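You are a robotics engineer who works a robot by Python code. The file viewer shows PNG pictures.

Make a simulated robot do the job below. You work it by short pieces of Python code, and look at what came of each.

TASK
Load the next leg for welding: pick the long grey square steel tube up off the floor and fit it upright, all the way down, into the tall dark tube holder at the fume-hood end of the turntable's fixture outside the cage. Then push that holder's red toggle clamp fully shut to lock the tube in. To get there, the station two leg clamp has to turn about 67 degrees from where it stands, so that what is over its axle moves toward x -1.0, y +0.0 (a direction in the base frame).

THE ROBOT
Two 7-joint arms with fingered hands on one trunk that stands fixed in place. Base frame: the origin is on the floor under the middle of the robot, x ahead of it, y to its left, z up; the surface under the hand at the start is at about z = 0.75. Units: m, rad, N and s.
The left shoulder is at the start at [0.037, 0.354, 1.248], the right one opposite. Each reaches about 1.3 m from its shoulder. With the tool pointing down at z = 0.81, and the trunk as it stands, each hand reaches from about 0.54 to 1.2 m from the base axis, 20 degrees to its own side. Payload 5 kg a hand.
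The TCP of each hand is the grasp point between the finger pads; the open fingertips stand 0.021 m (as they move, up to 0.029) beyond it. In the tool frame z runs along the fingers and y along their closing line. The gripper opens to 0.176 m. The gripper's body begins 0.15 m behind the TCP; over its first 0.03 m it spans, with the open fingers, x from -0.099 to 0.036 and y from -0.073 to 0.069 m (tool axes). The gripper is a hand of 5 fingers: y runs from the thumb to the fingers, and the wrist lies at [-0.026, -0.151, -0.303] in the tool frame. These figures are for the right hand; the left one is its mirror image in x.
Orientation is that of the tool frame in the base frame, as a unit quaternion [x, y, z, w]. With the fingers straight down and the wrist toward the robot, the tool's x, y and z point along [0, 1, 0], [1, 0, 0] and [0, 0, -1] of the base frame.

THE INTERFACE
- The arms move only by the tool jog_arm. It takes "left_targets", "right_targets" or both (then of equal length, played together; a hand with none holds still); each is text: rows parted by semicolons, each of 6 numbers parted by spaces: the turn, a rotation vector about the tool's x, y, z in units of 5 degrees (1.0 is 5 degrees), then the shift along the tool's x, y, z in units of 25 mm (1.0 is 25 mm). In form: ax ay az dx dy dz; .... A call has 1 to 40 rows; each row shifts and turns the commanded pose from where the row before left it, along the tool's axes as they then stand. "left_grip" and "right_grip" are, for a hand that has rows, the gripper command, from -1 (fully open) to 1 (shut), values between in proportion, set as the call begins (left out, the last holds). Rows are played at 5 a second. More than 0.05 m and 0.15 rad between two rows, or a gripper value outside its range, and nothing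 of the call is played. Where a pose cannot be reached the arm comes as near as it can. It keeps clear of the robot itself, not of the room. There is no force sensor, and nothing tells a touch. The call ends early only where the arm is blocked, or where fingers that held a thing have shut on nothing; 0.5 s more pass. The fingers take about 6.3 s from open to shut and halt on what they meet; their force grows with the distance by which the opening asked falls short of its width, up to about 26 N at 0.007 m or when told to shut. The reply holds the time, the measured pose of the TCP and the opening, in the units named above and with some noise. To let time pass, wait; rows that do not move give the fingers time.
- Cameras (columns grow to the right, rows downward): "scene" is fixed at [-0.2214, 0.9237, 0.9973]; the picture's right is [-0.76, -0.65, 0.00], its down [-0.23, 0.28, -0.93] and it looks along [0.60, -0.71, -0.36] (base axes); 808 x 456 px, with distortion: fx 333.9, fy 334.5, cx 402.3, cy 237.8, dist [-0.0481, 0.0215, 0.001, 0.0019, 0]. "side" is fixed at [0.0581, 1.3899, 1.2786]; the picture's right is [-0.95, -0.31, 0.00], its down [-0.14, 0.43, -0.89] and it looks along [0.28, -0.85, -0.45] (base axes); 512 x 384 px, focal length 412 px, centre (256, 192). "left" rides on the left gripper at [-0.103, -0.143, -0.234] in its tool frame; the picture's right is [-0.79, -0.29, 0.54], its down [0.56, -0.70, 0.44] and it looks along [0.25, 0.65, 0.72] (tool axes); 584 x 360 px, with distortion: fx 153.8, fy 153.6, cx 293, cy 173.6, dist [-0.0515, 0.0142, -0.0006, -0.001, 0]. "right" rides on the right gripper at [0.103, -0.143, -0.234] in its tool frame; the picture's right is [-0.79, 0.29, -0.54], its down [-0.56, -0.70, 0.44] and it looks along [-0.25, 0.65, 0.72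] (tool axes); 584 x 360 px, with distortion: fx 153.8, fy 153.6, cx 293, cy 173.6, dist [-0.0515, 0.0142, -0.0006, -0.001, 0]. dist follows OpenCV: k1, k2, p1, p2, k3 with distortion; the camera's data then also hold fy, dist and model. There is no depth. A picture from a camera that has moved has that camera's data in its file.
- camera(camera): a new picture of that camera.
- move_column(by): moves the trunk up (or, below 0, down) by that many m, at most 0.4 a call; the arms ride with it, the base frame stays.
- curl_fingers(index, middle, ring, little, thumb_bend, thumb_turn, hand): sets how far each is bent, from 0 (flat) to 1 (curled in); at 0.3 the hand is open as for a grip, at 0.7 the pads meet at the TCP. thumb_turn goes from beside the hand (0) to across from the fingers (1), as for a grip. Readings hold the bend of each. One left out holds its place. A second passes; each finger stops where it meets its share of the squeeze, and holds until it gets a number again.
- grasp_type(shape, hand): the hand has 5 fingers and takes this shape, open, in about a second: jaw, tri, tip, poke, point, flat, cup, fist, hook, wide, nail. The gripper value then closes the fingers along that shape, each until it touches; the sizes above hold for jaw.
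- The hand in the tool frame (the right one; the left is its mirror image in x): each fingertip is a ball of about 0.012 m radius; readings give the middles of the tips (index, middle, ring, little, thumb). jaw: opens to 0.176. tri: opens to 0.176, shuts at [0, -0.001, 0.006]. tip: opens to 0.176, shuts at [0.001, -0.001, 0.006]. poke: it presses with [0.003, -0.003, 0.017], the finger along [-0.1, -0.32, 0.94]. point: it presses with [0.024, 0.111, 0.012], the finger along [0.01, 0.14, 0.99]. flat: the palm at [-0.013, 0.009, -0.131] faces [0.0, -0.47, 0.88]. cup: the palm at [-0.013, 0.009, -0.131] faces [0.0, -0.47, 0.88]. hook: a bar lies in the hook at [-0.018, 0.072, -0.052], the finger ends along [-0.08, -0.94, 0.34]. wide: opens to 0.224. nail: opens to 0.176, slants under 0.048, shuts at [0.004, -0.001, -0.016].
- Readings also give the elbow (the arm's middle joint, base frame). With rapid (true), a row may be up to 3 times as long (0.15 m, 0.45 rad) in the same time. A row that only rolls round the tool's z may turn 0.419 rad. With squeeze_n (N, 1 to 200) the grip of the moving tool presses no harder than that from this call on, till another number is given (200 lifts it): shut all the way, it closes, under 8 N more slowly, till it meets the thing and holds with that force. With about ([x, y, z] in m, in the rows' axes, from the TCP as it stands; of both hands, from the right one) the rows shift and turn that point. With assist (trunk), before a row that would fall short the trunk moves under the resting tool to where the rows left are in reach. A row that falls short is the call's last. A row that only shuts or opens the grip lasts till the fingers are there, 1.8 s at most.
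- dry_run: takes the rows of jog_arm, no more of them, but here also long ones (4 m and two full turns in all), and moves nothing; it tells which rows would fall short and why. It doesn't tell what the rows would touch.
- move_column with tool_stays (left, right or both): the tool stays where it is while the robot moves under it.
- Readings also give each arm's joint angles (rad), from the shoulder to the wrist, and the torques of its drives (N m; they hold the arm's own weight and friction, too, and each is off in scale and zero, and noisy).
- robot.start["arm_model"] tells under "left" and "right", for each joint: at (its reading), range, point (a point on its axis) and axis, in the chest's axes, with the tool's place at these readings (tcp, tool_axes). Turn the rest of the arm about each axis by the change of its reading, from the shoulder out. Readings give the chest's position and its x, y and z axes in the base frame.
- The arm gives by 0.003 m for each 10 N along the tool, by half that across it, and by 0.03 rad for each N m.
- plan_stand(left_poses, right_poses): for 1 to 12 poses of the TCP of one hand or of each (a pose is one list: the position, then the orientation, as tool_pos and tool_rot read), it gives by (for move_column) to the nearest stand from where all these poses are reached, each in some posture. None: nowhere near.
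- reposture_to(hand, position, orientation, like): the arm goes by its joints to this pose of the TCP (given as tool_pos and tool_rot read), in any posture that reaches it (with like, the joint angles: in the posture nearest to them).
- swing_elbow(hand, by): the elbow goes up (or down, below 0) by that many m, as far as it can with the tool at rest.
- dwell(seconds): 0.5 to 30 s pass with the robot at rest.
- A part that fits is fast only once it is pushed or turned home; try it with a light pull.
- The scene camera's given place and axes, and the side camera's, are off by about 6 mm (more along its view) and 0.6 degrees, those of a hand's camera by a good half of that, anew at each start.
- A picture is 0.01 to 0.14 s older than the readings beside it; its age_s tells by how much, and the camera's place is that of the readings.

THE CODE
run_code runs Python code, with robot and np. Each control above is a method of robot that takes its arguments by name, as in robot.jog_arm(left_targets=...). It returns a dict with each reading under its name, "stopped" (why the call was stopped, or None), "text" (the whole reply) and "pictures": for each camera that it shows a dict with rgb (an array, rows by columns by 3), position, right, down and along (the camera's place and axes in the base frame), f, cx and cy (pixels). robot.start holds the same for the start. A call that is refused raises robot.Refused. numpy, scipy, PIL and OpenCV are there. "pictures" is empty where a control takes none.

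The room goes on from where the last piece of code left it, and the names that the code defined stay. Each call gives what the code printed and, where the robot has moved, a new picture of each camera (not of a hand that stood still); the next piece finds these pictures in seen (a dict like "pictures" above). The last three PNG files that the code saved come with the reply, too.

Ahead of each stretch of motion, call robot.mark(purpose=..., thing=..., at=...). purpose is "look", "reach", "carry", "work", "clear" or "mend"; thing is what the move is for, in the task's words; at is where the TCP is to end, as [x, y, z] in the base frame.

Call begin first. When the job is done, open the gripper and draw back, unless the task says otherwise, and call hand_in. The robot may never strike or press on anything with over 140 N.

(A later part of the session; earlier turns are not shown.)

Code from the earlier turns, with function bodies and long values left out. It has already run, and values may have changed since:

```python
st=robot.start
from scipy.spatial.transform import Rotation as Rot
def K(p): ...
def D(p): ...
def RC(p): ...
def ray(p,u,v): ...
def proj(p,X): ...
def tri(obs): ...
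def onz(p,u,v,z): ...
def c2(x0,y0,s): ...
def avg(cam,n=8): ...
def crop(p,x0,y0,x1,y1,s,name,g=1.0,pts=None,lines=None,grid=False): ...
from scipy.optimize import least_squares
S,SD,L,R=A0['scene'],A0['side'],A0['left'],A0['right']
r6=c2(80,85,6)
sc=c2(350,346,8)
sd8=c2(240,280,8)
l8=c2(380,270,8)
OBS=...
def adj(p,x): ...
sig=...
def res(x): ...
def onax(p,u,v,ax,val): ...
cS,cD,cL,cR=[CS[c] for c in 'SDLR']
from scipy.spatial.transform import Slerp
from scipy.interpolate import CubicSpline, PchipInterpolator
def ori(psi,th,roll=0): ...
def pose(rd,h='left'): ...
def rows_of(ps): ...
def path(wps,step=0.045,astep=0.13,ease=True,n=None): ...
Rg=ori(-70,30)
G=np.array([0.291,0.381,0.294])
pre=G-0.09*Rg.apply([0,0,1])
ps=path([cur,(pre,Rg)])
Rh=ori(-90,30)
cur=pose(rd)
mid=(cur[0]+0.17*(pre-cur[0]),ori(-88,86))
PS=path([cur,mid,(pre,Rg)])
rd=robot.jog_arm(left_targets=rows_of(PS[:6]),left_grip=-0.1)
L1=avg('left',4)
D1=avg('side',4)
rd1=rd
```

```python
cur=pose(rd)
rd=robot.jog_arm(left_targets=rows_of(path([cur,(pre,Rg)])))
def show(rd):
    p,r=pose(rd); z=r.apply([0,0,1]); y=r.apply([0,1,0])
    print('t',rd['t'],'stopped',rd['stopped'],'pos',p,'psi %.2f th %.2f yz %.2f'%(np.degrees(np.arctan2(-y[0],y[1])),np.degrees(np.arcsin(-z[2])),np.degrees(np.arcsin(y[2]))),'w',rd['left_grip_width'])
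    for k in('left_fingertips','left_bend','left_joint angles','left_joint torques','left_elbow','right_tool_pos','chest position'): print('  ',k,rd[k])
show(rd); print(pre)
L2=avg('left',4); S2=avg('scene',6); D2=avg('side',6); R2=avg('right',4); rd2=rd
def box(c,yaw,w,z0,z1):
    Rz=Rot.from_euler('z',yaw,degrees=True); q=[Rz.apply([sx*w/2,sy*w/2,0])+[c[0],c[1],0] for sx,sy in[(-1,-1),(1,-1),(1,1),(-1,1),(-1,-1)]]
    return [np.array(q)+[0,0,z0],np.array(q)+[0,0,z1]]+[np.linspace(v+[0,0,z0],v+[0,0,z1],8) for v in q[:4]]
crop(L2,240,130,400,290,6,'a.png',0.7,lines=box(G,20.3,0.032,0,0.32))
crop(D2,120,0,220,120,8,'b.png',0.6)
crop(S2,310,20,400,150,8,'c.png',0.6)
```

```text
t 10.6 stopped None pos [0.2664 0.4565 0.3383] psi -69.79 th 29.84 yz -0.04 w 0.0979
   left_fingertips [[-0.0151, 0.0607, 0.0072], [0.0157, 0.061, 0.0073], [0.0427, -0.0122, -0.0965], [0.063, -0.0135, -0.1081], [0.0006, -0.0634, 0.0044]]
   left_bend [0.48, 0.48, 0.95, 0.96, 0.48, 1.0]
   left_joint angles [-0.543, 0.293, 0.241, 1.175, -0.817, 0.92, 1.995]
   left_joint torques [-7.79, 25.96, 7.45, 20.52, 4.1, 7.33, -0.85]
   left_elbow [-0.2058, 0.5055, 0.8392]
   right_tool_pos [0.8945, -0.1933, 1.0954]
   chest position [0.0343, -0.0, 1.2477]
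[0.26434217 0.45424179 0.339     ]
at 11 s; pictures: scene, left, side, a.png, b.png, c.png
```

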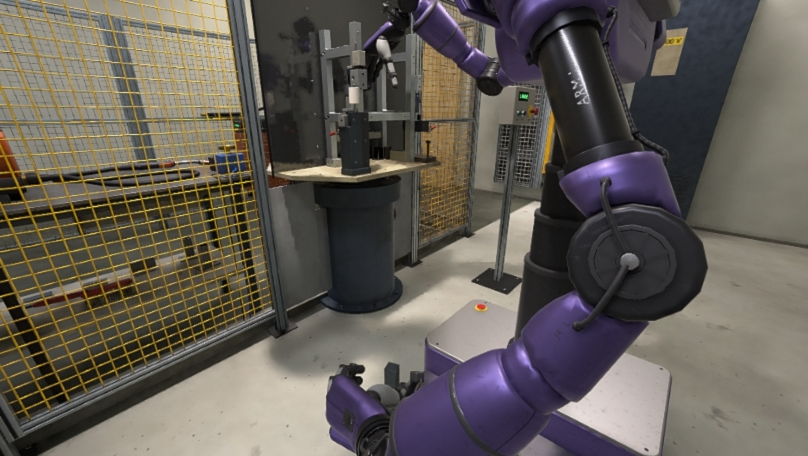

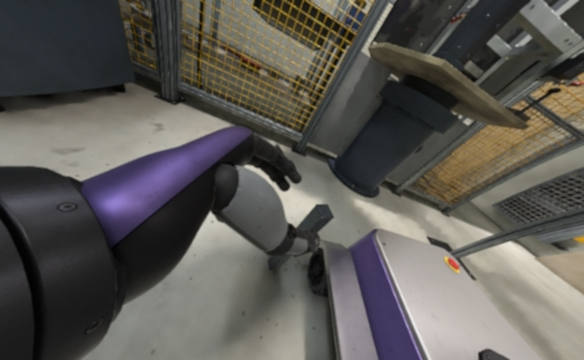

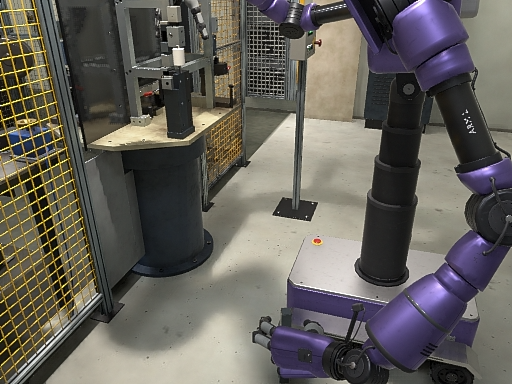

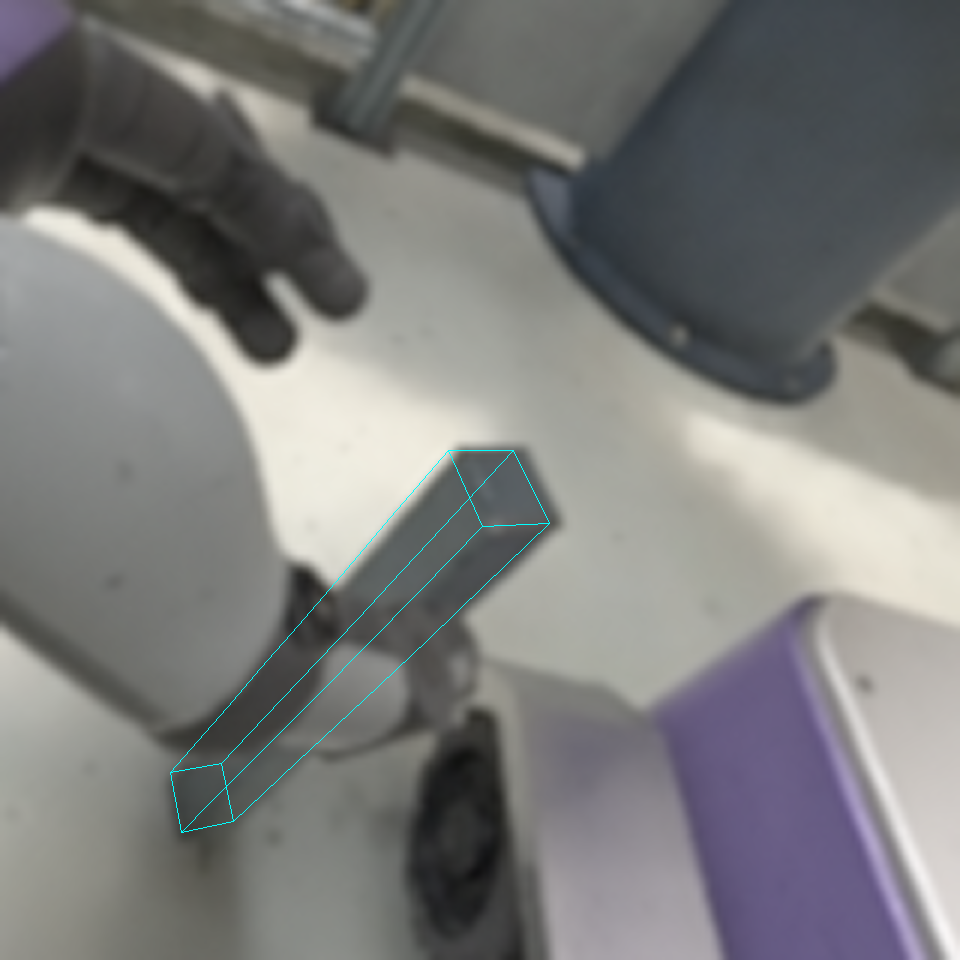

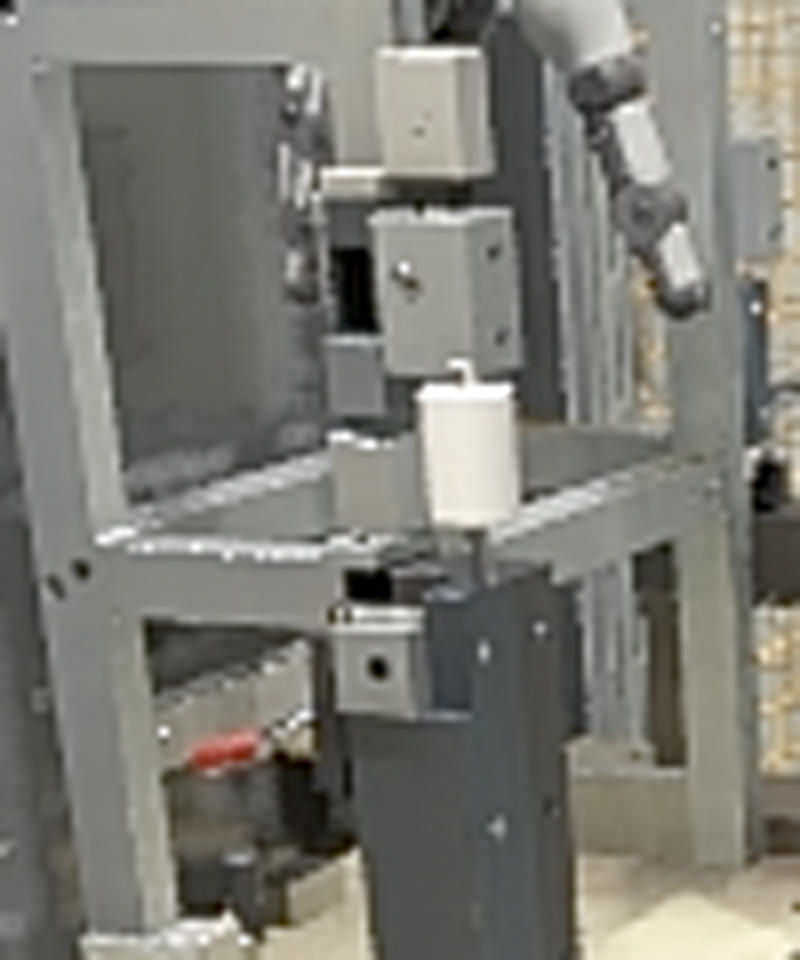

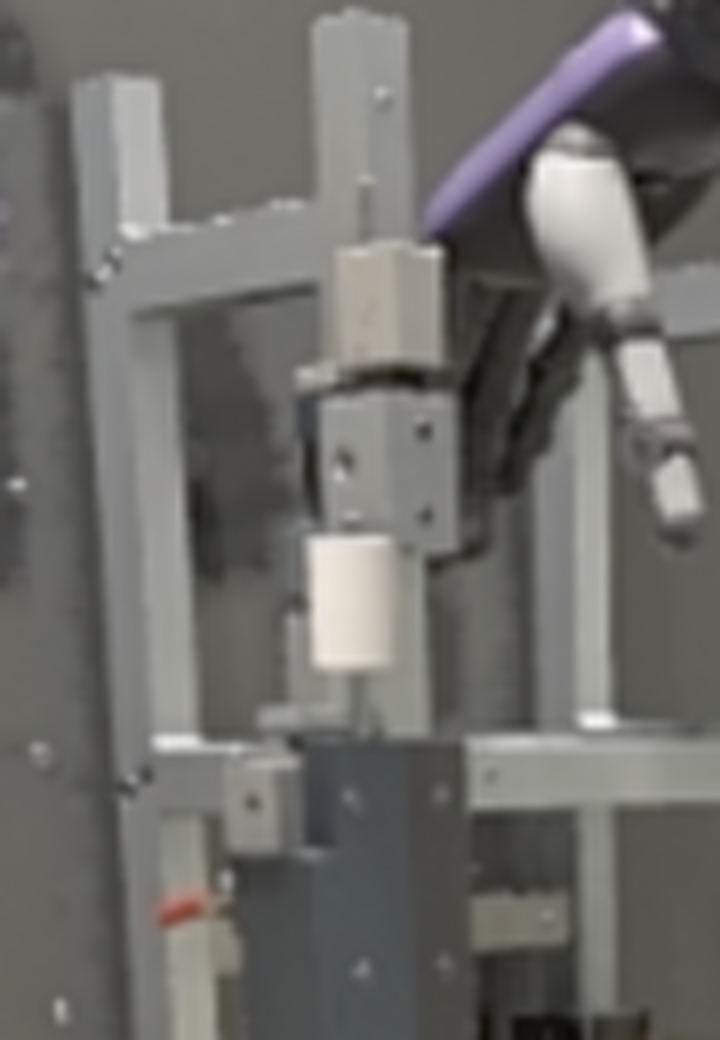

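```python
VIEWS={'S':(S,'S'),'D':(SD,'D'),'L':(L,'L'),'R':(R,'R'),'L1':(L1,'L'),'L2':(L2,'L')}
l1=c2(350,0,8); l2=c2(240,130,6); d8=c2(120,0,8); s8=c2(310,20,8)
for n,q in {'h_s1':(729,38),'h_s2':(651,402),'h_s3':(506,194),'h_s4':(473,506),'red':(205,329),'blkhole':(292,260),'base_mp':(386,885),'base_pp':(284,823),'base_mm':(645,737),'tab_c':(431,930),'tab_h1':(884,586),'tab_h2':(76,813)}.items(): OBS[n].append(('L1',l1(*q)))
for n,q in {'b2_s1':(494,251),'b2_s2':(502,336),'h_s1':(542,629),'h_s2':(551,804),'b2_top_mm':(510,209),'b2_bot_mm':(523,366),'b2_top_mp':(467,220)}.items(): OBS[n].append(('D',d8(*q)))
OBS['b1_top_mm']=[('S',s8(443,246)),('D',d8(483,46)),('R',r6(662,440))]
OBS['b1_top_mp']=[('S',s8(395,241)),('D',d8(448,49)),('R',r6(448,301))]
OBS['b1_top_pp']=[('S',s8(335,249)),('D',d8(376,48)),('R',r6(667,163))]
OBS['postscrew']=[('S',s8(383,96)),('R',c2(150,0,4)(393,276))]
OBS['pin']=[('S',s8(365,180)),('R',r6(757,64))]
OBS['sidescrew']=[('S',s8(344,463)),('D',d8(405,276))]
OBS.pop('tube',None)
def tipw(rd,h,i):
    p,r=pose(rd,h); return p+r.apply(rd[h+'_fingertips'][i])
KNOWN=[('L2',tipw(rd2,'left',0),l2(336,290),0.5),('L2',tipw(rd2,'left',1),l2(267,334),0.5),
 ('D',tipw(rd2,'right',4),d8(684,296),0.5),('S',tipw(rd2,'right',4),s8(680,526),0.6)]
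# tube corners: index (sx,sy,top)
TOBS=[('S',(1,1,1),sc(275,187)),('S',(1,-1,1),sc(313,128)),('S',(-1,-1,1),sc(396,150)),('S',(-1,1,1),sc(364,211)),('S',(1,1,0),sc(293,828)),('S',(-1,1,0),sc(368,855)),('S',(-1,-1,0),sc(398,790)),
('D',(1,-1,1),sd8(331,226)),('D',(-1,-1,1),sd8(411,222)),('D',(-1,1,1),sd8(413,277)),('D',(1,1,1),sd8(335,282)),
('L2',(1,1,1),l2(457,447)),('L2',(1,-1,1),l2(525,446)),('L2',(-1,-1,1),l2(563,524)),('L2',(-1,1,1),l2(494,530)),
('L',(1,1,1),l8(336,473)),('L',(-1,1,1),l8(420,560)),('L',(-1,-1,1),l8(463,511))]
def tc(t,k): return Rot.from_euler('z',t[2]).apply([k[0]*t[3]/2,k[1]*t[3]/2,0])+[t[0],t[1],k[2]*t[4]]
def BA(verbose=True):
    names=list(OBS); vs=[v for v in VIEWS if VIEWS[v][1] in 'LR']
    X0=np.array([tri([(VIEWS[c][0],*uv) for c,uv in OBS[n]])[0] for n in names])
    n0=24+6*len(vs)
    def mk(x):
        cs={}
        for v,(p,c) in VIEWS.items():
            i='SDLR'.index(c); d=x[6*i:6*i+6].copy()
            if v in vs: j=vs.index(v); d=d+x[24+6*j:30+6*j]
            cs[v]=adj(p,d)
        return cs
    def res(x):
        cs=mk(x); o=[x[6*i:6*i+6]/sig[c] for i,c in enumerate('SDLR')]
        o.append((x[24:n0].reshape(-1,6)/([.0005]*3+[.0015]*3)).ravel())
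        t=x[n0:n0+5]; X=x[n0+5:].reshape(-1,3)
        by={v:([],[],[]) for v in VIEWS}
        def add(v,Xp,uv,s): by[v][0].append(Xp);by[v][1].append(uv);by[v][2].append(s)
        for j,n in enumerate(names):
            for c,uv in OBS[n]: add(c,X[j],uv,0.35)
        for v,Xk,uv,s in KNOWN: add(v,Xk,uv,s)
        for v,k,uv in TOBS: add(v,tc(t,k),uv,0.35)
        for v,(Xs,uvs,ss) in by.items():
            if Xs: o.append(((proj(cs[v],np.array(Xs))-np.array(uvs))/np.array(ss)[:,None]).ravel())
        return np.concatenate(o)
    so=least_squares(res,np.r_[np.zeros(n0),.291,.381,.354,.032,.32,X0.ravel()],loss='soft_l1',f_scale=1.5,x_scale=0.01)
    cs=mk(so.x); X=dict(zip(names,so.x[n0+5:].reshape(-1,3)))
    off={c:so.x[6*i:6*i+6] for i,c in enumerate('SDLR')}
    if verbose:
        print(so.x[:n0].reshape(-1,6).round(4)); t=so.x[n0:n0+5]; print('tube',t.round(4),np.degrees(t[2]))
        for n in names: print(n,X[n].round(4),[(c,(proj(cs[c],X[n])[0]-uv).round(1).tolist()) for c,uv in OBS[n]])
        print([(v,(proj(cs[v],Xk)[0]-uv).round(1).tolist()) for v,Xk,uv,s in KNOWN])
        print([(v,(proj(cs[v],tc(t,k))[0]-uv).round(1).tolist()) for v,k,uv in TOBS])
    return cs,X,off,so.x[n0:n0+5]
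CS,XP,OFF,TB=BA()
```

```text
[[-0.0023  0.0025  0.0015  0.0033 -0.0085 -0.0053]
 [ 0.0016 -0.001   0.0002  0.0017 -0.0014  0.003 ]
 [-0.0023  0.0002  0.0077 -0.0064 -0.0007  0.0042]
 [ 0.0033 -0.0005 -0.0008 -0.0034 -0.0004 -0.005 ]
 [ 0.0001  0.0001 -0.0001  0.0001  0.0004  0.0016]
 [ 0.0001 -0.     -0.     -0.0004 -0.0001 -0.0006]
 [-0.0002  0.      0.0002 -0.0013 -0.0006 -0.0007]
 [ 0.     -0.0002  0.      0.0004  0.     -0.0002]]
tube [0.2882 0.3833 0.3457 0.0324 0.3228] 19.807635757622595
b2_top_mm [ 0.8076 -0.05    1.1454] [('S', [-0.4, 0.6]), ('R', [0.0, 0.0]), ('D', [0.3, -0.6])]
b2_bot_mm [ 0.8082 -0.0496  1.0762] [('S', [-0.2, 0.0]), ('R', [0.0, 0.0]), ('D', [0.0, -0.0])]
b2_top_mp [ 0.8073 -0.0062  1.143 ] [('S', [0.1, 0.3]), ('R', [-0.0, -0.1]), ('D', [0.1, -0.1])]
b2_s1 [ 0.8074 -0.0278  1.1281] [('S', [-0.2, 0.0]), ('R', [0.0, 0.1]), ('D', [-0.1, -0.1])]
b2_s2 [ 0.8074 -0.028   1.0914] [('S', [-0.1, -0.1]), ('R', [0.0, 0.1]), ('D', [-0.2, 0.1])]
h_top_mm [ 0.7973 -0.0407  0.9905] [('S', [0.2, -0.4]), ('R', [0.0, -0.3]), ('L', [0.2, 0.3])]
h_s1 [ 0.7945 -0.0202  0.963 ] [('S', [-0.1, 0.3]), ('R', [-0.1, 0.1]), ('L', [-0.0, -0.1]), ('L1', [0.0, -0.1]), ('D', [-0.2, 0.1])]
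h_s2 [ 0.7949 -0.0204  0.8816] [('S', [0.2, 0.7]), ('R', [-0.0, -0.0]), ('L', [-0.4, 0.2]), ('L1', [0.0, -0.3]), ('D', [0.3, -0.2])]
h_s3 [0.7948 0.0353 0.9636] [('S', [0.5, -0.0]), ('L', [0.2, -0.0]), ('D', [0.1, 0.1]), ('L1', [-0.5, -0.1])]
h_s4 [0.7946 0.0355 0.8842] [('S', [-0.0, 0.3]), ('L', [-0.2, 0.0]), ('D', [0.3, -0.1]), ('L1', [0.0, -0.2])]
red [0.9433 0.0265 0.9063] [('S', [0.1, -0.0]), ('D', [0.1, -0.1]), ('L', [-0.0, -0.3]), ('L1', [-0.1, 0.3])]
blkhole [0.8328 0.0665 0.9622] [('S', [-0.1, -0.1]), ('D', [-0.3, -0.4]), ('L', [0.2, -0.0]), ('L1', [0.1, 0.3])]
smallblk [0.8685 0.008  1.0061] [('L', [0.1, 0.1]), ('D', [-0.1, -0.1])]
base_mp [0.7909 0.0621 0.7544] [('S', [0.1, -0.1]), ('D', [-0.1, 0.0]), ('L', [0.0, -0.1]), ('L1', [0.0, 0.2])]
base_pp [0.855  0.0621 0.7528] [('S', [0.3, 0.0]), ('D', [0.3, 0.2]), ('L', [-0.1, 0.0]), ('L1', [-0.4, -0.3])]
base_mm [ 0.7916 -0.042   0.7525] [('S', [0.2, 0.1]), ('D', [-0.2, -0.0]), ('L', [-0.1, -0.1]), ('R', [-0.1, -0.0]), ('L1', [0.1, 0.1])]
tab_c [0.7664 0.0616 0.7476] [('S', [-0.6, -0.9]), ('D', [-0.6, 0.2]), ('L', [0.2, 0.7]), ('R', [0.2, 0.4]), ('L1', [0.0, -0.1])]
tab_h1 [ 0.7962 -0.1322  0.7531] [('S', [-0.2, 0.3]), ('L', [0.1, -0.3]), ('R', [-0.1, -0.0]), ('L1', [0.0, 0.1])]
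tab_h2 [0.9327 0.1112 0.7497] [('S', [-0.1, -0.3]), ('L', [-0.1, -0.1]), ('D', [-0.1, 0.2]), ('L1', [0.3, 0.2])]
tab_h3 [1.0422 0.1663 0.7519] [('S', [-0.1, -0.0]), ('L', [0.1, 0.0]), ('D', [-0.0, 0.0])]
red2 [ 0.8362 -0.5429  0.9171] [('S', [0.1, -0.0]), ('R', [-0.0, -0.0])]
knob [ 0.7794 -0.4155  0.8559] [('S', [-0.1, 0.0]), ('R', [0.0, 0.0])]
b1_top_mm [ 0.815  -0.0504  1.2103] [('S', [-0.2, -0.0]), ('D', [0.4, 0.1]), ('R', [0.0, -0.0])]
b1_top_mp [ 0.8158 -0.0208  1.2097] [('S', [-0.2, -0.2]), ('D', [0.6, 0.3]), ('R', [0.0, -0.1])]
b1_top_pp [ 0.8541 -0.0207  1.21  ] [('S', [0.5, -0.1]), ('D', [-0.2, 0.2]), ('R', [-0.0, -0.0])]
postscrew [ 0.8554 -0.0544  1.278 ] [('S', [0.2, 0.3]), ('R', [0.0, -0.1])]
pin [ 0.8504 -0.0338  1.2413] [('S', [-0.3, -0.3]), ('R', [-0.0, 0.1])]
sidescrew [ 0.8446 -0.0113  1.1166] [('S', [0.2, -0.4]), ('D', [-0.2, 0.4])]
[('L2', [-0.2, -0.3]), ('L2', [-0.1, 0.2]), ('D', [-0.3, -0.2]), ('S', [-0.1, 0.3])]
[('S', [0.1, 0.1]), ('S', [-0.1, -0.1]), ('S', [0.0, 0.1]), ('S', [-0.3, 0.2]), ('S', [-0.0, -0.0]), ('S', [0.1, 0.2]), ('S', [0.2, -0.6]), ('D', [-0.1, -0.2]), ('D', [-0.3, 0.1]), ('D', [0.4, 0.2]), ('D', [0.2, -0.2]), ('L2', [0.0, 0.0]), ('L2', [0.1, 0.3]), ('L2', [0.2, -0.1]), ('L2', [-0.1, -0.5]), ('L', [0.1, 0.3]), ('L', [-0.3, 0.1]), ('L', [-0.0, -0.2])]
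at 11 s; pictures: none, as the robot has not moved
```

```python
Rg=ori(-70.1,30); G=np.array([0.2882,0.3833,0.295])-Rg.apply([0,-0.001,0.006])
robot.mark(purpose='reach',thing='long grey square steel tube',at=G.tolist())
rd=robot.jog_arm(left_targets=rows_of(path([pose(rd),(G,Rg)],step=0.025))); show(rd); print(G)
Z='0 0 0 0 0 0'
if np.linalg.norm(pose(rd)[0]-G)<0.004:
    rd=robot.jog_arm(left_targets='; '.join([Z]*3),left_grip=1); show(rd)
L3=avg('left',4)
crop(adj(L3,OFF['L']),220,130,380,290,6,'a.png',0.7,lines=box(TB,19.8,0.0324,0,0.322))
```

```text
t 13.1 stopped None pos [0.288  0.3854 0.2964] psi -70.00 th 30.21 yz -0.03 w 0.0979
   left_fingertips [[-0.0151, 0.0607, 0.0072], [0.0157, 0.061, 0.0073], [0.0427, -0.0122, -0.0965], [0.063, -0.0135, -0.1081], [0.0006, -0.0634, 0.0044]]
   left_bend [0.48, 0.48, 0.95, 0.96, 0.48, 1.0]
   left_joint angles [-0.469, 0.225, 0.176, 1.112, -0.834, 0.867, 1.923]
   left_joint torques [-6.44, 18.77, 5.15, 21.96, 3.67, 7.52, -0.83]
   left_elbow [-0.1801, 0.4742, 0.8119]
   right_tool_pos [0.8946, -0.1932, 1.0953]
   chest position [0.0344, 0.0001, 1.2476]
[0.28737162 0.38852626 0.298     ]
t 16.6 stopped None pos [0.2881 0.3853 0.2964] psi -69.80 th 30.05 yz -0.18 w 0.0294
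   left_fingertips [[-0.0165, 0.0247, 0.0066], [0.0144, 0.0261, 0.0055], [0.0438, -0.0111, -0.1105], [0.0635, -0.0109, -0.1212], [0.0004, -0.0299, 0.0047]]
   left_bend [0.64, 0.64, 1.0, 1.0, 0.62, 1.0]
   left_joint angles [-0.468, 0.223, 0.176, 1.108, -0.833, 0.869, 1.923]
   left_joint torques [-5.91, 20.85, 4.53, 21.12, 3.58, 7.83, -0.77]
   left_elbow [-0.1806, 0.4706, 0.8125]
   right_tool_pos [0.8946, -0.1932, 1.0953]
   chest position [0.0345, 0.0001, 1.2476]
at 17 s; pictures: scene, left, side, a.png
```

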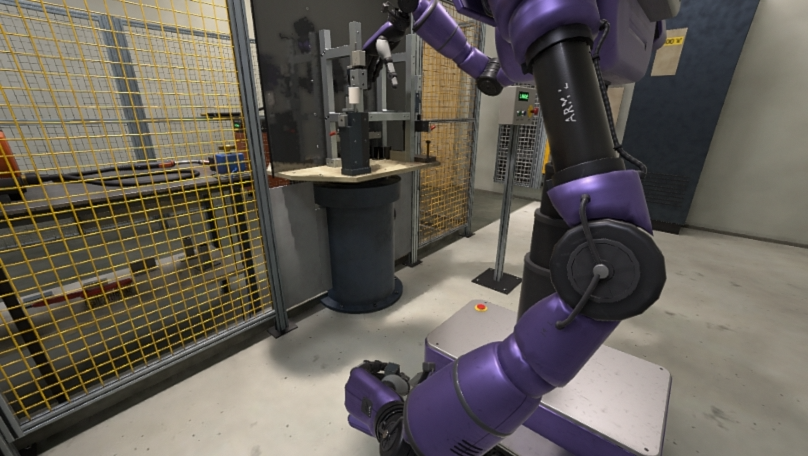

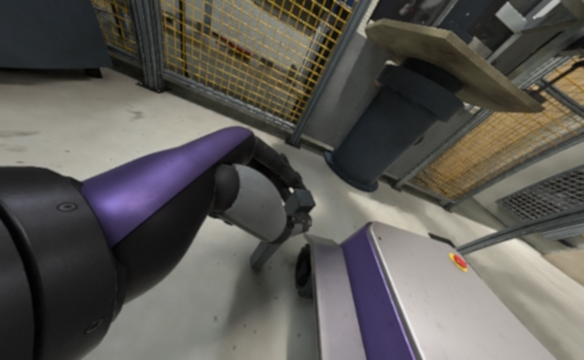

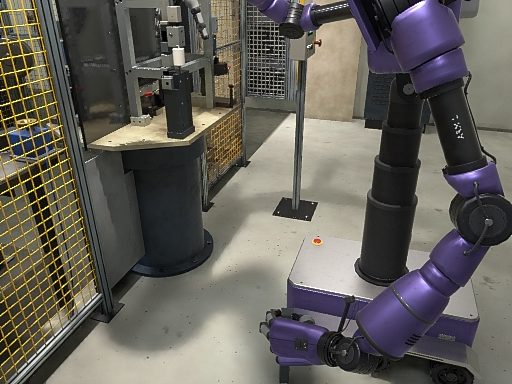

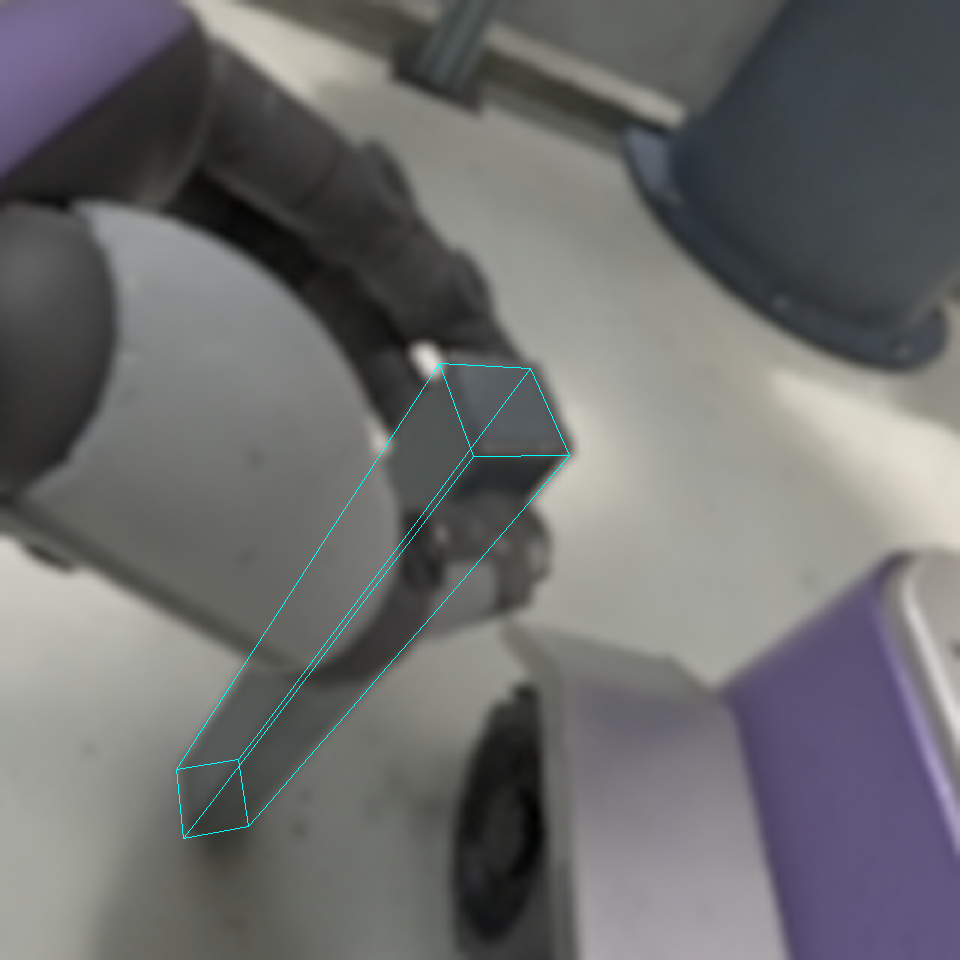

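```python
rd3=rd
robot.mark(purpose='carry',thing='long grey square steel tube',at=[0.835,0.03,1.11])
p,r_=pose(rd)
rd=robot.jog_arm(left_targets=rows_of(path([(p,r_),(p+[0.002,0,0.04],r_),(p+[0.02,0.0,0.10],r_)],step=0.025))); show(rd)
L4=avg('left',4); rd4=rd
def inhand(lines,rda,rdb):
    pa,ra=pose(rda); pb,rb=pose(rdb); return [pb+(rb*ra.inv()).apply(l_-pa) for l_ in lines]
B0=box(TB,19.8,0.0324,0,0.322)
crop(adj(L4,OFF['L']),220,130,380,290,6,'a.png',0.7,lines=inhand(B0,rd3,rd))
```

```text
t 18.3 stopped None pos [0.3052 0.3856 0.3967] psi -69.96 th 30.27 yz 0.23 w 0.0287
   left_fingertips [[-0.0147, 0.0246, 0.0069], [0.0144, 0.0261, 0.0055], [0.0444, -0.0075, -0.1146], [0.0647, -0.0086, -0.1239], [0.0003, -0.0296, 0.0054]]
   left_bend [0.64, 0.64, 1.0, 1.0, 0.63, 1.0]
   left_joint angles [-0.635, 0.279, 0.169, 1.477, -0.888, 0.709, 2.126]
   left_joint torques [-5.21, 19.38, 7.36, 31.09, 5.36, 8.31, -0.47]
   left_elbow [-0.2495, 0.4941, 0.859]
   right_tool_pos [0.8947, -0.193, 1.0952]
   chest position [0.0347, 0.0004, 1.2474]
at 18 s; pictures: scene, left, side, a.png
```

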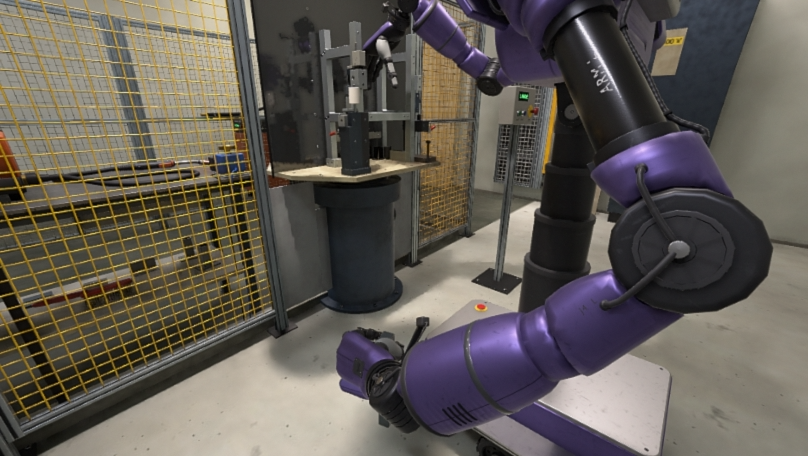

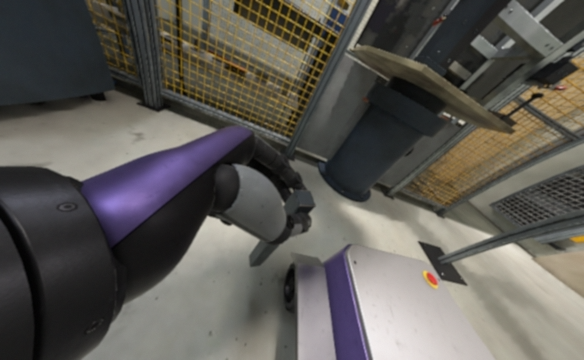

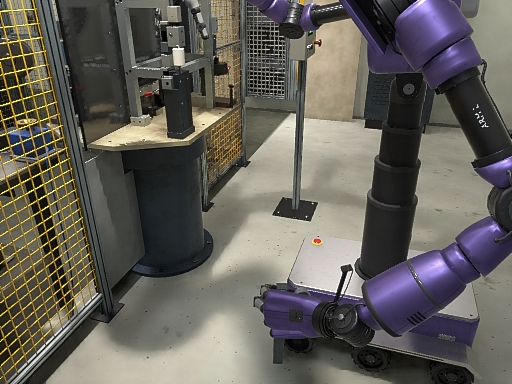

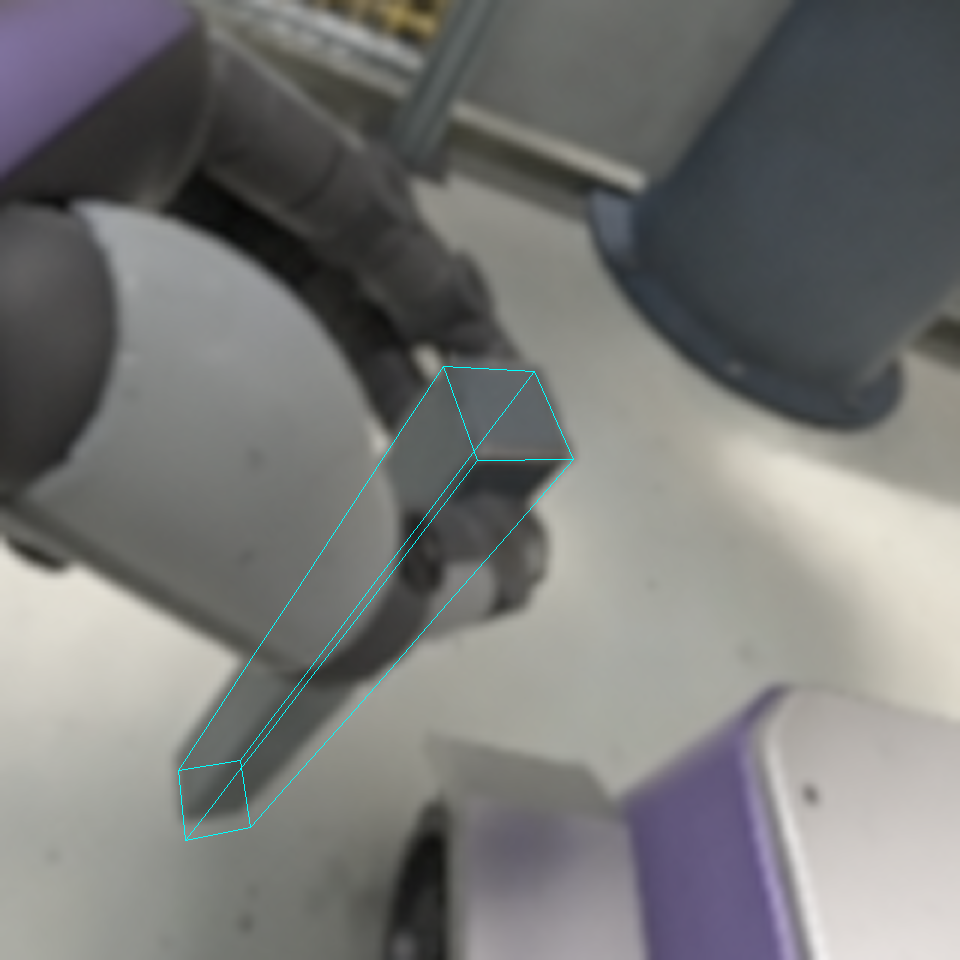

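```python
ps=path([pose(rd),(np.array([0.47,0.345,0.63]),ori(-76,30)),(np.array([0.60,0.25,0.96]),ori(-84,30)),(np.array([0.65,0.14,1.25]),Rh)],step=0.04)
t=robot.dry_run(left_targets=rows_of(ps))['text']; print(len(ps),t)
if t.startswith('every row'):
    rd=robot.jog_arm(left_targets=rows_of(ps)); show(rd)
    L5=avg('left',4); S5=avg('scene',4); D5=avg('side',4); R5=avg('right',4); rd5=rd
    crop(adj(L5,OFF['L']),220,130,380,290,6,'a.png',0.7,lines=inhand(B0,rd3,rd))
    crop(L5,0,0,584,360,2,'b.png',0.7)
```

```text
28 every row is in reach
left fingertips at the last pose, as now bent (base frame): [[0.677, 0.13, 1.262], [0.678, 0.145, 1.236], [0.644, 0.265, 1.271], [0.642, 0.283, 1.257], [0.622, 0.139, 1.249]]
t 24.3 stopped None pos [0.6525 0.1401 1.2533] psi -89.60 th 28.67 yz 0.04 w 0.0293
   left_fingertips [[-0.014, 0.0246, 0.0072], [0.0153, 0.0253, 0.0061], [0.0444, -0.0075, -0.1146], [0.0647, -0.0086, -0.1239], [0.0003, -0.0296, 0.0054]]
   left_bend [0.65, 0.64, 1.0, 1.0, 0.62, 1.0]
   left_joint angles [1.133, 1.007, -0.623, 2.283, 1.332, -0.991, 1.58]
   left_joint torques [36.88, 12.19, 27.82, -2.62, -4.57, 14.91, -0.38]
   left_elbow [0.3007, 0.7649, 1.1382]
   right_tool_pos [0.8949, -0.1917, 1.0966]
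   chest position [0.0361, 0.0003, 1.2481]
at 24 s; pictures: scene, left, side, a.png, b.png
```

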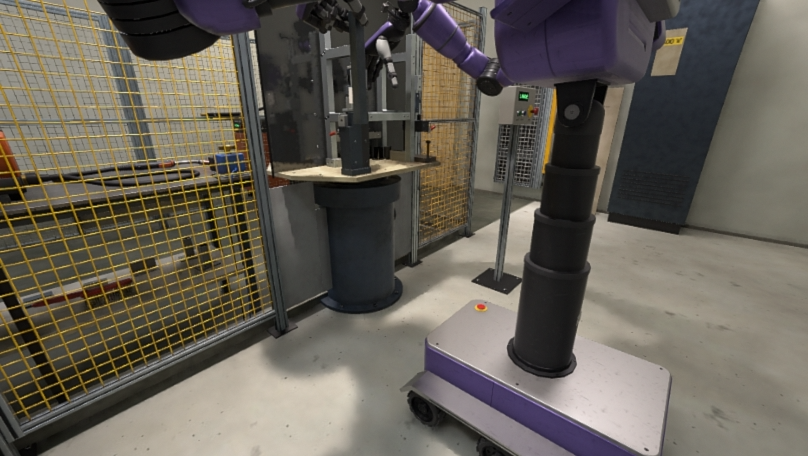

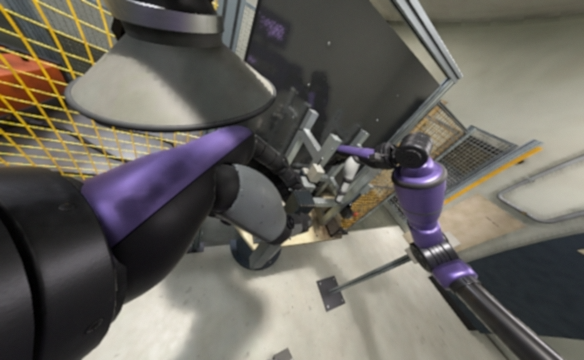

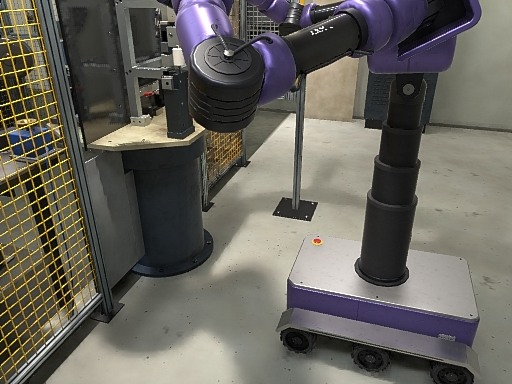

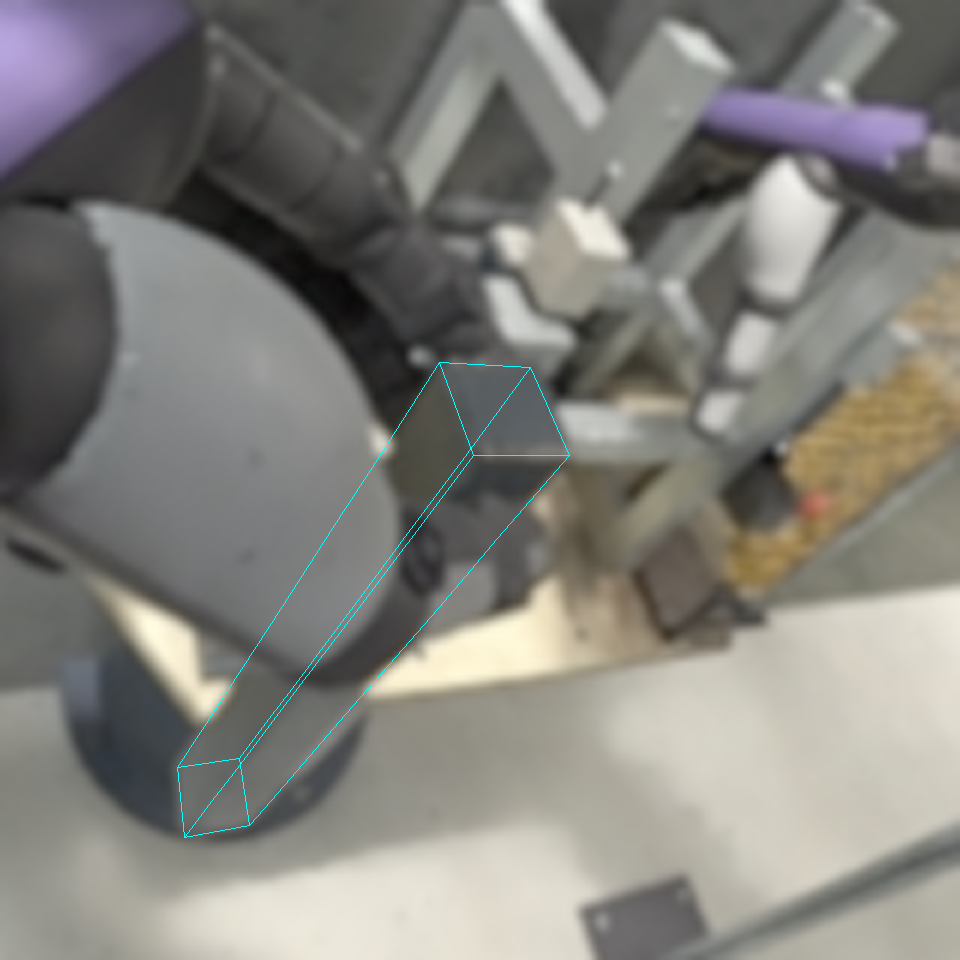

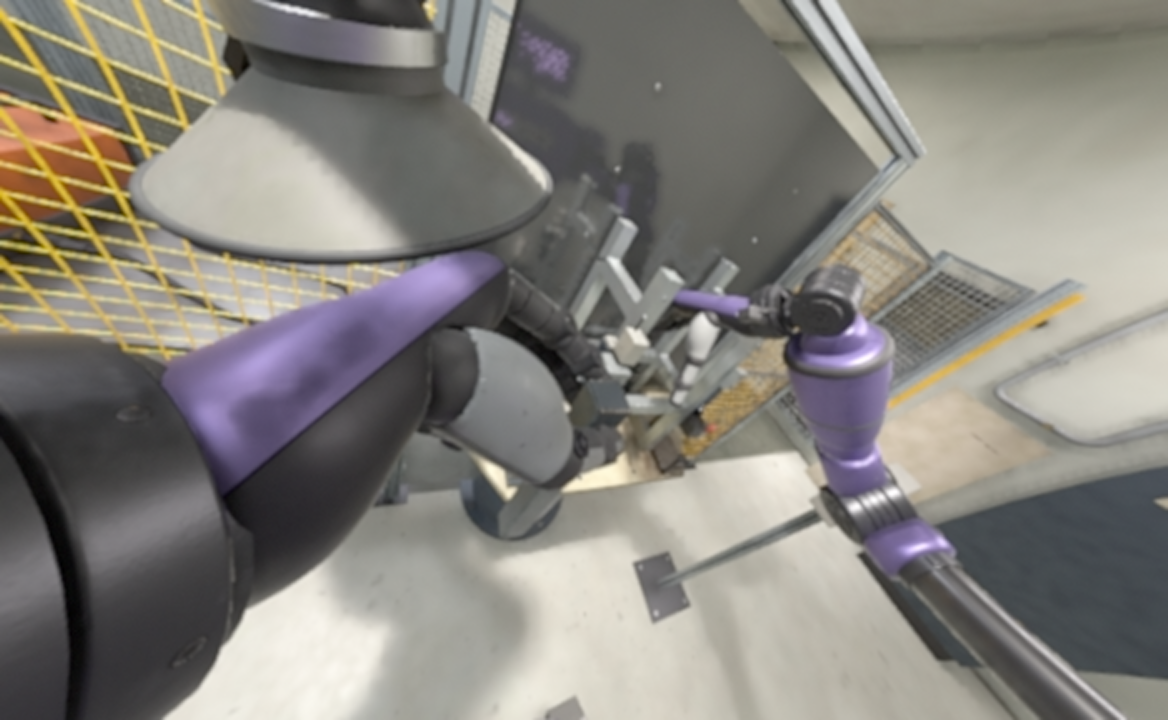

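```python
cL=CS['L']; cL5=adj(L5,OFF['L'])
h6=c2(70,0,6); b2=c2(0,0,2)
o1=[h6(*q) for q in [(222,5),(255,140),(300,280),(350,385),(400,440),(455,455),(510,430),(555,365),(600,245),(640,110),(665,5)]]
o5=[b2(*q) for q in [(140,163),(129,190),(142,219),(200,247),(280,262),(360,263),(440,255),(510,233),(545,208),(553,183),(535,158)]]
ang=np.linspace(0,2*np.pi,720)
def rim(x):
    n=np.array([x[3],x[4],1]);n/=np.linalg.norm(n);u=np.cross(n,[1,0,0]);u/=np.linalg.norm(u);v=np.cross(n,u)
    return x[:3]+x[5]*(np.outer(np.cos(ang),u)+np.outer(np.sin(ang),v)),n
rays=[ray(cL,*q) for q in o1]+[ray(cL5,*q) for q in o5]
def rs(x):
    C,n=rim(x); out=[]
    for o,d in rays:
        dist=np.linalg.norm(np.cross(C-o,d),axis=1).min()
        t=(x[:3]-o)@n/(d@n); s=1 if (t<0 or np.linalg.norm(o+t*d-x[:3])>x[5]) else -1
        out.append(s*dist-0.005)
    return np.array(out)
for x0 in ([0.9,0.35,1.38,0,0.4,0.14],[0.85,0.3,1.4,0.1,0.5,0.16]):
    so=least_squares(rs,x0); print(so.x.round(3),(so.fun*1000).round(1))
HX=so.x; C,n=rim(HX); print(n); print(C[::40].round(3))
crop(cL5,0,0,400,250,3,'a.png',0.7,lines=[C]+[rim(np.r_[HX[:3]+n*h,HX[3:5],r0]).__getitem__(0) for h,r0 in[(0.1,0.075)]])
crop(R5,0,0,584,360,2,'b.png',0.8)
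```

```text
[ 0.815  0.326  1.347 -0.048  0.336  0.127] [-0.8 -0.6 -0.8 -1.3 -2.1 -2.7 -0.9  0.1 -0.   0.4  0.8  1.5  1.4  3.2
  1.4 -0.1 -1.  -0.3 -0.5 -0.3  0.6 -0. ]
[ 0.815  0.326  1.347 -0.048  0.336  0.127] [-0.8 -0.6 -0.8 -1.3 -2.1 -2.7 -0.9  0.1 -0.   0.4  0.8  1.5  1.4  3.2
  1.4 -0.1 -1.  -0.3 -0.5 -0.3  0.6 -0. ]
[-0.04529942  0.31830057  0.94690692]
[[0.815 0.446 1.307]
 [0.771 0.438 1.307]
 [0.733 0.416 1.313]
 [0.705 0.384 1.322]
 [0.69  0.345 1.335]
 [0.69  0.303 1.349]
 [0.705 0.264 1.363]
 [0.734 0.232 1.374]
 [0.772 0.212 1.383]
 [0.815 0.206 1.387]
 [0.858 0.214 1.387]
 [0.896 0.236 1.381]
 [0.925 0.268 1.372]
 [0.939 0.308 1.359]
 [0.939 0.349 1.345]
 [0.924 0.388 1.331]
 [0.895 0.419 1.319]
 [0.857 0.439 1.311]]
at 24 s; pictures: a.png, b.png
```

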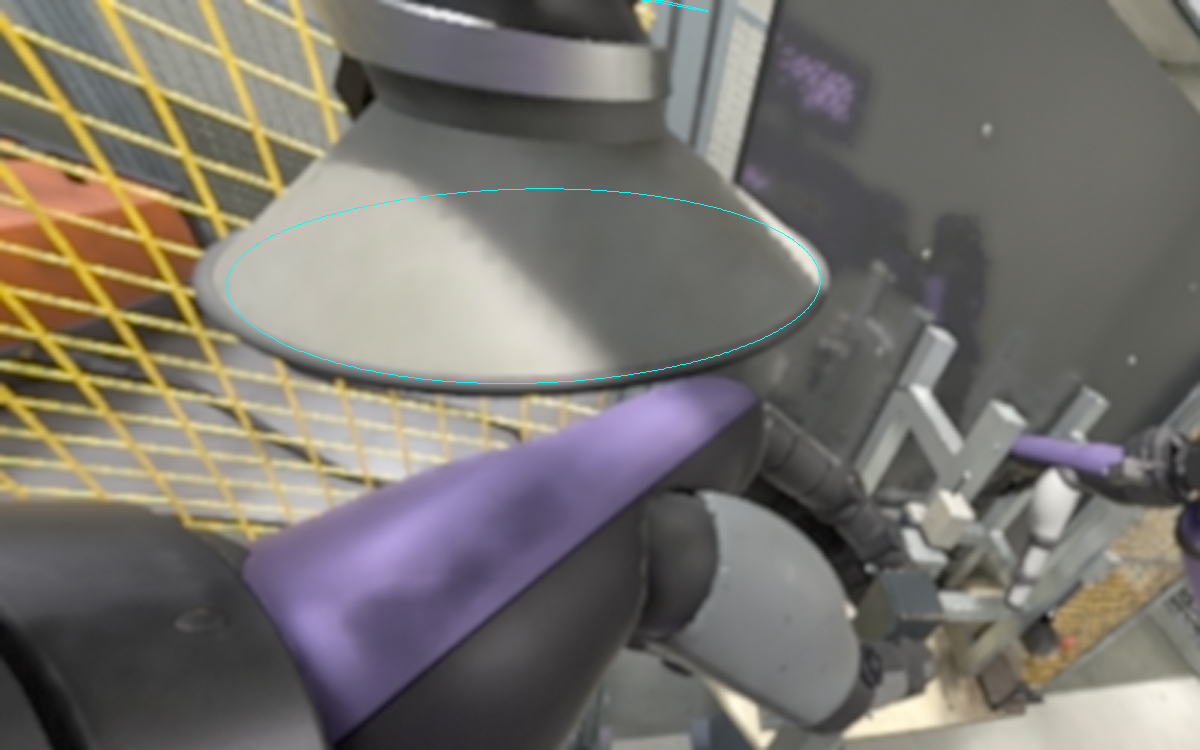

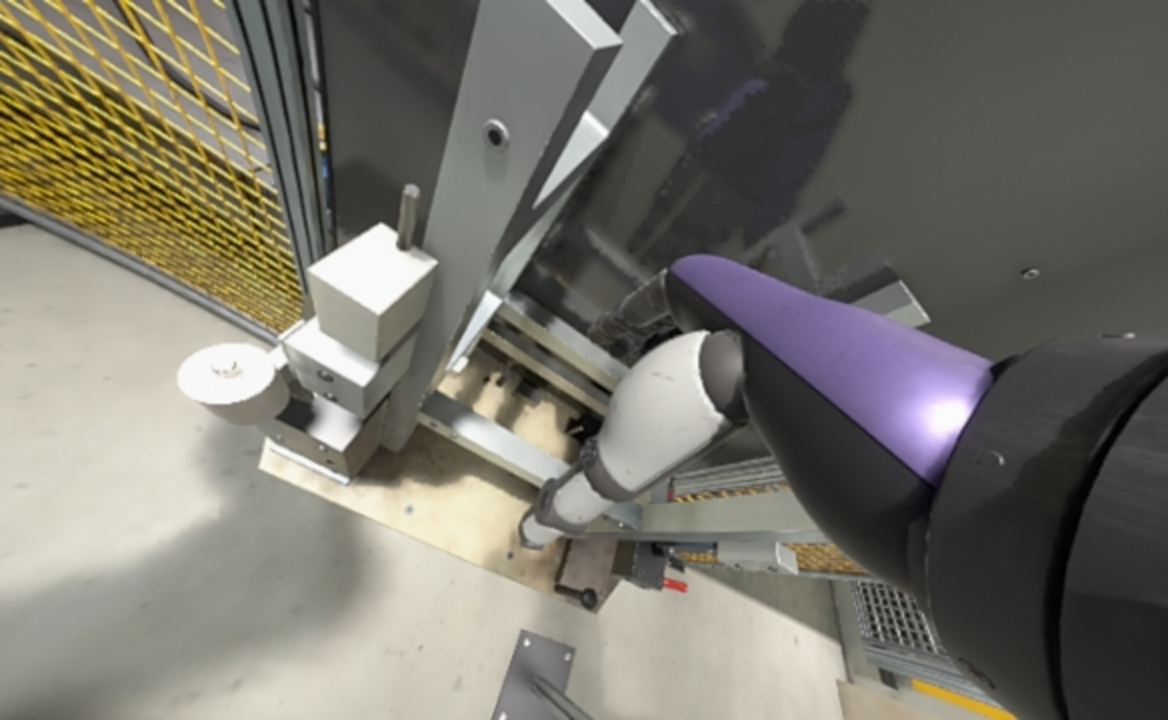

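```python
AM=robot.start['arm_model']
def fk(q,rd,h='left'):
    m=AM[h]; Cx=np.array(rd['chest axes']).T; c0=np.array(rd['chest position'])
    Rm=np.eye(3); t=np.zeros(3); pts=[];axs=[]
    for i in range(7):
        a_=np.array(m['axis'][i]); p_=np.array(m['point'][i])
        pts.append(Rm@p_+t); axs.append(Rm@a_)
        Ri=Rot.from_rotvec(a_/np.linalg.norm(a_)*(q[i]-m['at'][i])).as_matrix()
        t=Rm@(p_-Ri@p_)+t; Rm=Rm@Ri
    tcp=Rm@np.array(m['tcp'])+t; T=Rm@np.array(m['tool_axes']).T
    return np.array(pts)@Cx.T+c0,np.array(axs)@Cx.T,Cx@tcp+c0,Cx@T
for nm,x in [('st',st),('1',rd1),('2',rd2),('3',rd3),('4',rd4),('5',rd5)]:
    pts,axs,tcp,T=fk(x['left_joint angles'],x); tau=np.array(x['left_joint torques'])
    M=np.linalg.solve(axs[4:],tau[4:]); print(nm,(tcp-x['left_tool_pos']).round(4),'M base',M.round(2),'tool',(T.T@M).round(2),'wrist',pts[5].round(3),tau)
crop(cL5,170,95,290,175,8,'a.png',0.7)
crop(S5,270,0,420,140,7,'b.png',0.6,lines=None)
print([ (C[i].round(3).tolist(),proj(cL5,C[i])[0].round().tolist()) for i in range(180,300,15)])
```

```text
st [-0.015   0.0004  0.0105] M base [-0.05 -7.24 -0.59] tool [-7.24 -0.06  0.58] wrist [0.476 0.437 1.363] [30.75 20.52 15.46  8.08 -3.8   5.73 -0.43]
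1 [-0.0118  0.0008  0.0092] M base [-0.93 -6.55 -0.84] tool [-6.41 -1.18  1.44] wrist [0.4   0.468 1.22 ] [20.55 40.1  19.73  6.68 -4.65  4.77 -0.44]
2 [-0.0062 -0.0011  0.0029] M base [-4.06 -8.38 -1.15] tool [-2.27 -6.73  6.14] wrist [0.021 0.662 0.465] [-7.79 25.96  7.45 20.52  4.1   7.33 -0.85]
3 [-0.0052 -0.0007  0.0029] M base [-4.22 -8.45 -1.11] tool [-2.31 -6.88  6.15] wrist [0.045 0.591 0.425] [-5.91 20.85  4.53 21.12  3.58  7.83 -0.77]
4 [-0.0049  0.0009  0.0034] M base [ -5.78 -10.56  -1.17] tool [-3.08 -9.05  7.41] wrist [0.063 0.593 0.526] [-5.21 19.38  7.36 31.09  5.36  8.31 -0.47]
5 [-0.0176 -0.0002  0.0092] M base [-11.68 -10.64  -0.19] tool [ -5.08 -11.72   9.31] wrist [0.481 0.417 1.383] [36.88 12.19 27.82 -2.62 -4.57 14.91 -0.38]
[([0.688, 0.324, 1.342], [178.0, 127.0]), ([0.689, 0.308, 1.347], [195.0, 126.0]), ([0.693, 0.293, 1.352], [211.0, 124.0]), ([0.698, 0.278, 1.358], [226.0, 121.0]), ([0.705, 0.264, 1.363], [238.0, 118.0]), ([0.715, 0.251, 1.367], [249.0, 114.0]), ([0.726, 0.239, 1.372], [258.0, 110.0]), ([0.738, 0.229, 1.376], [264.0, 106.0])]
at 24 s; pictures: a.png, b.png
```

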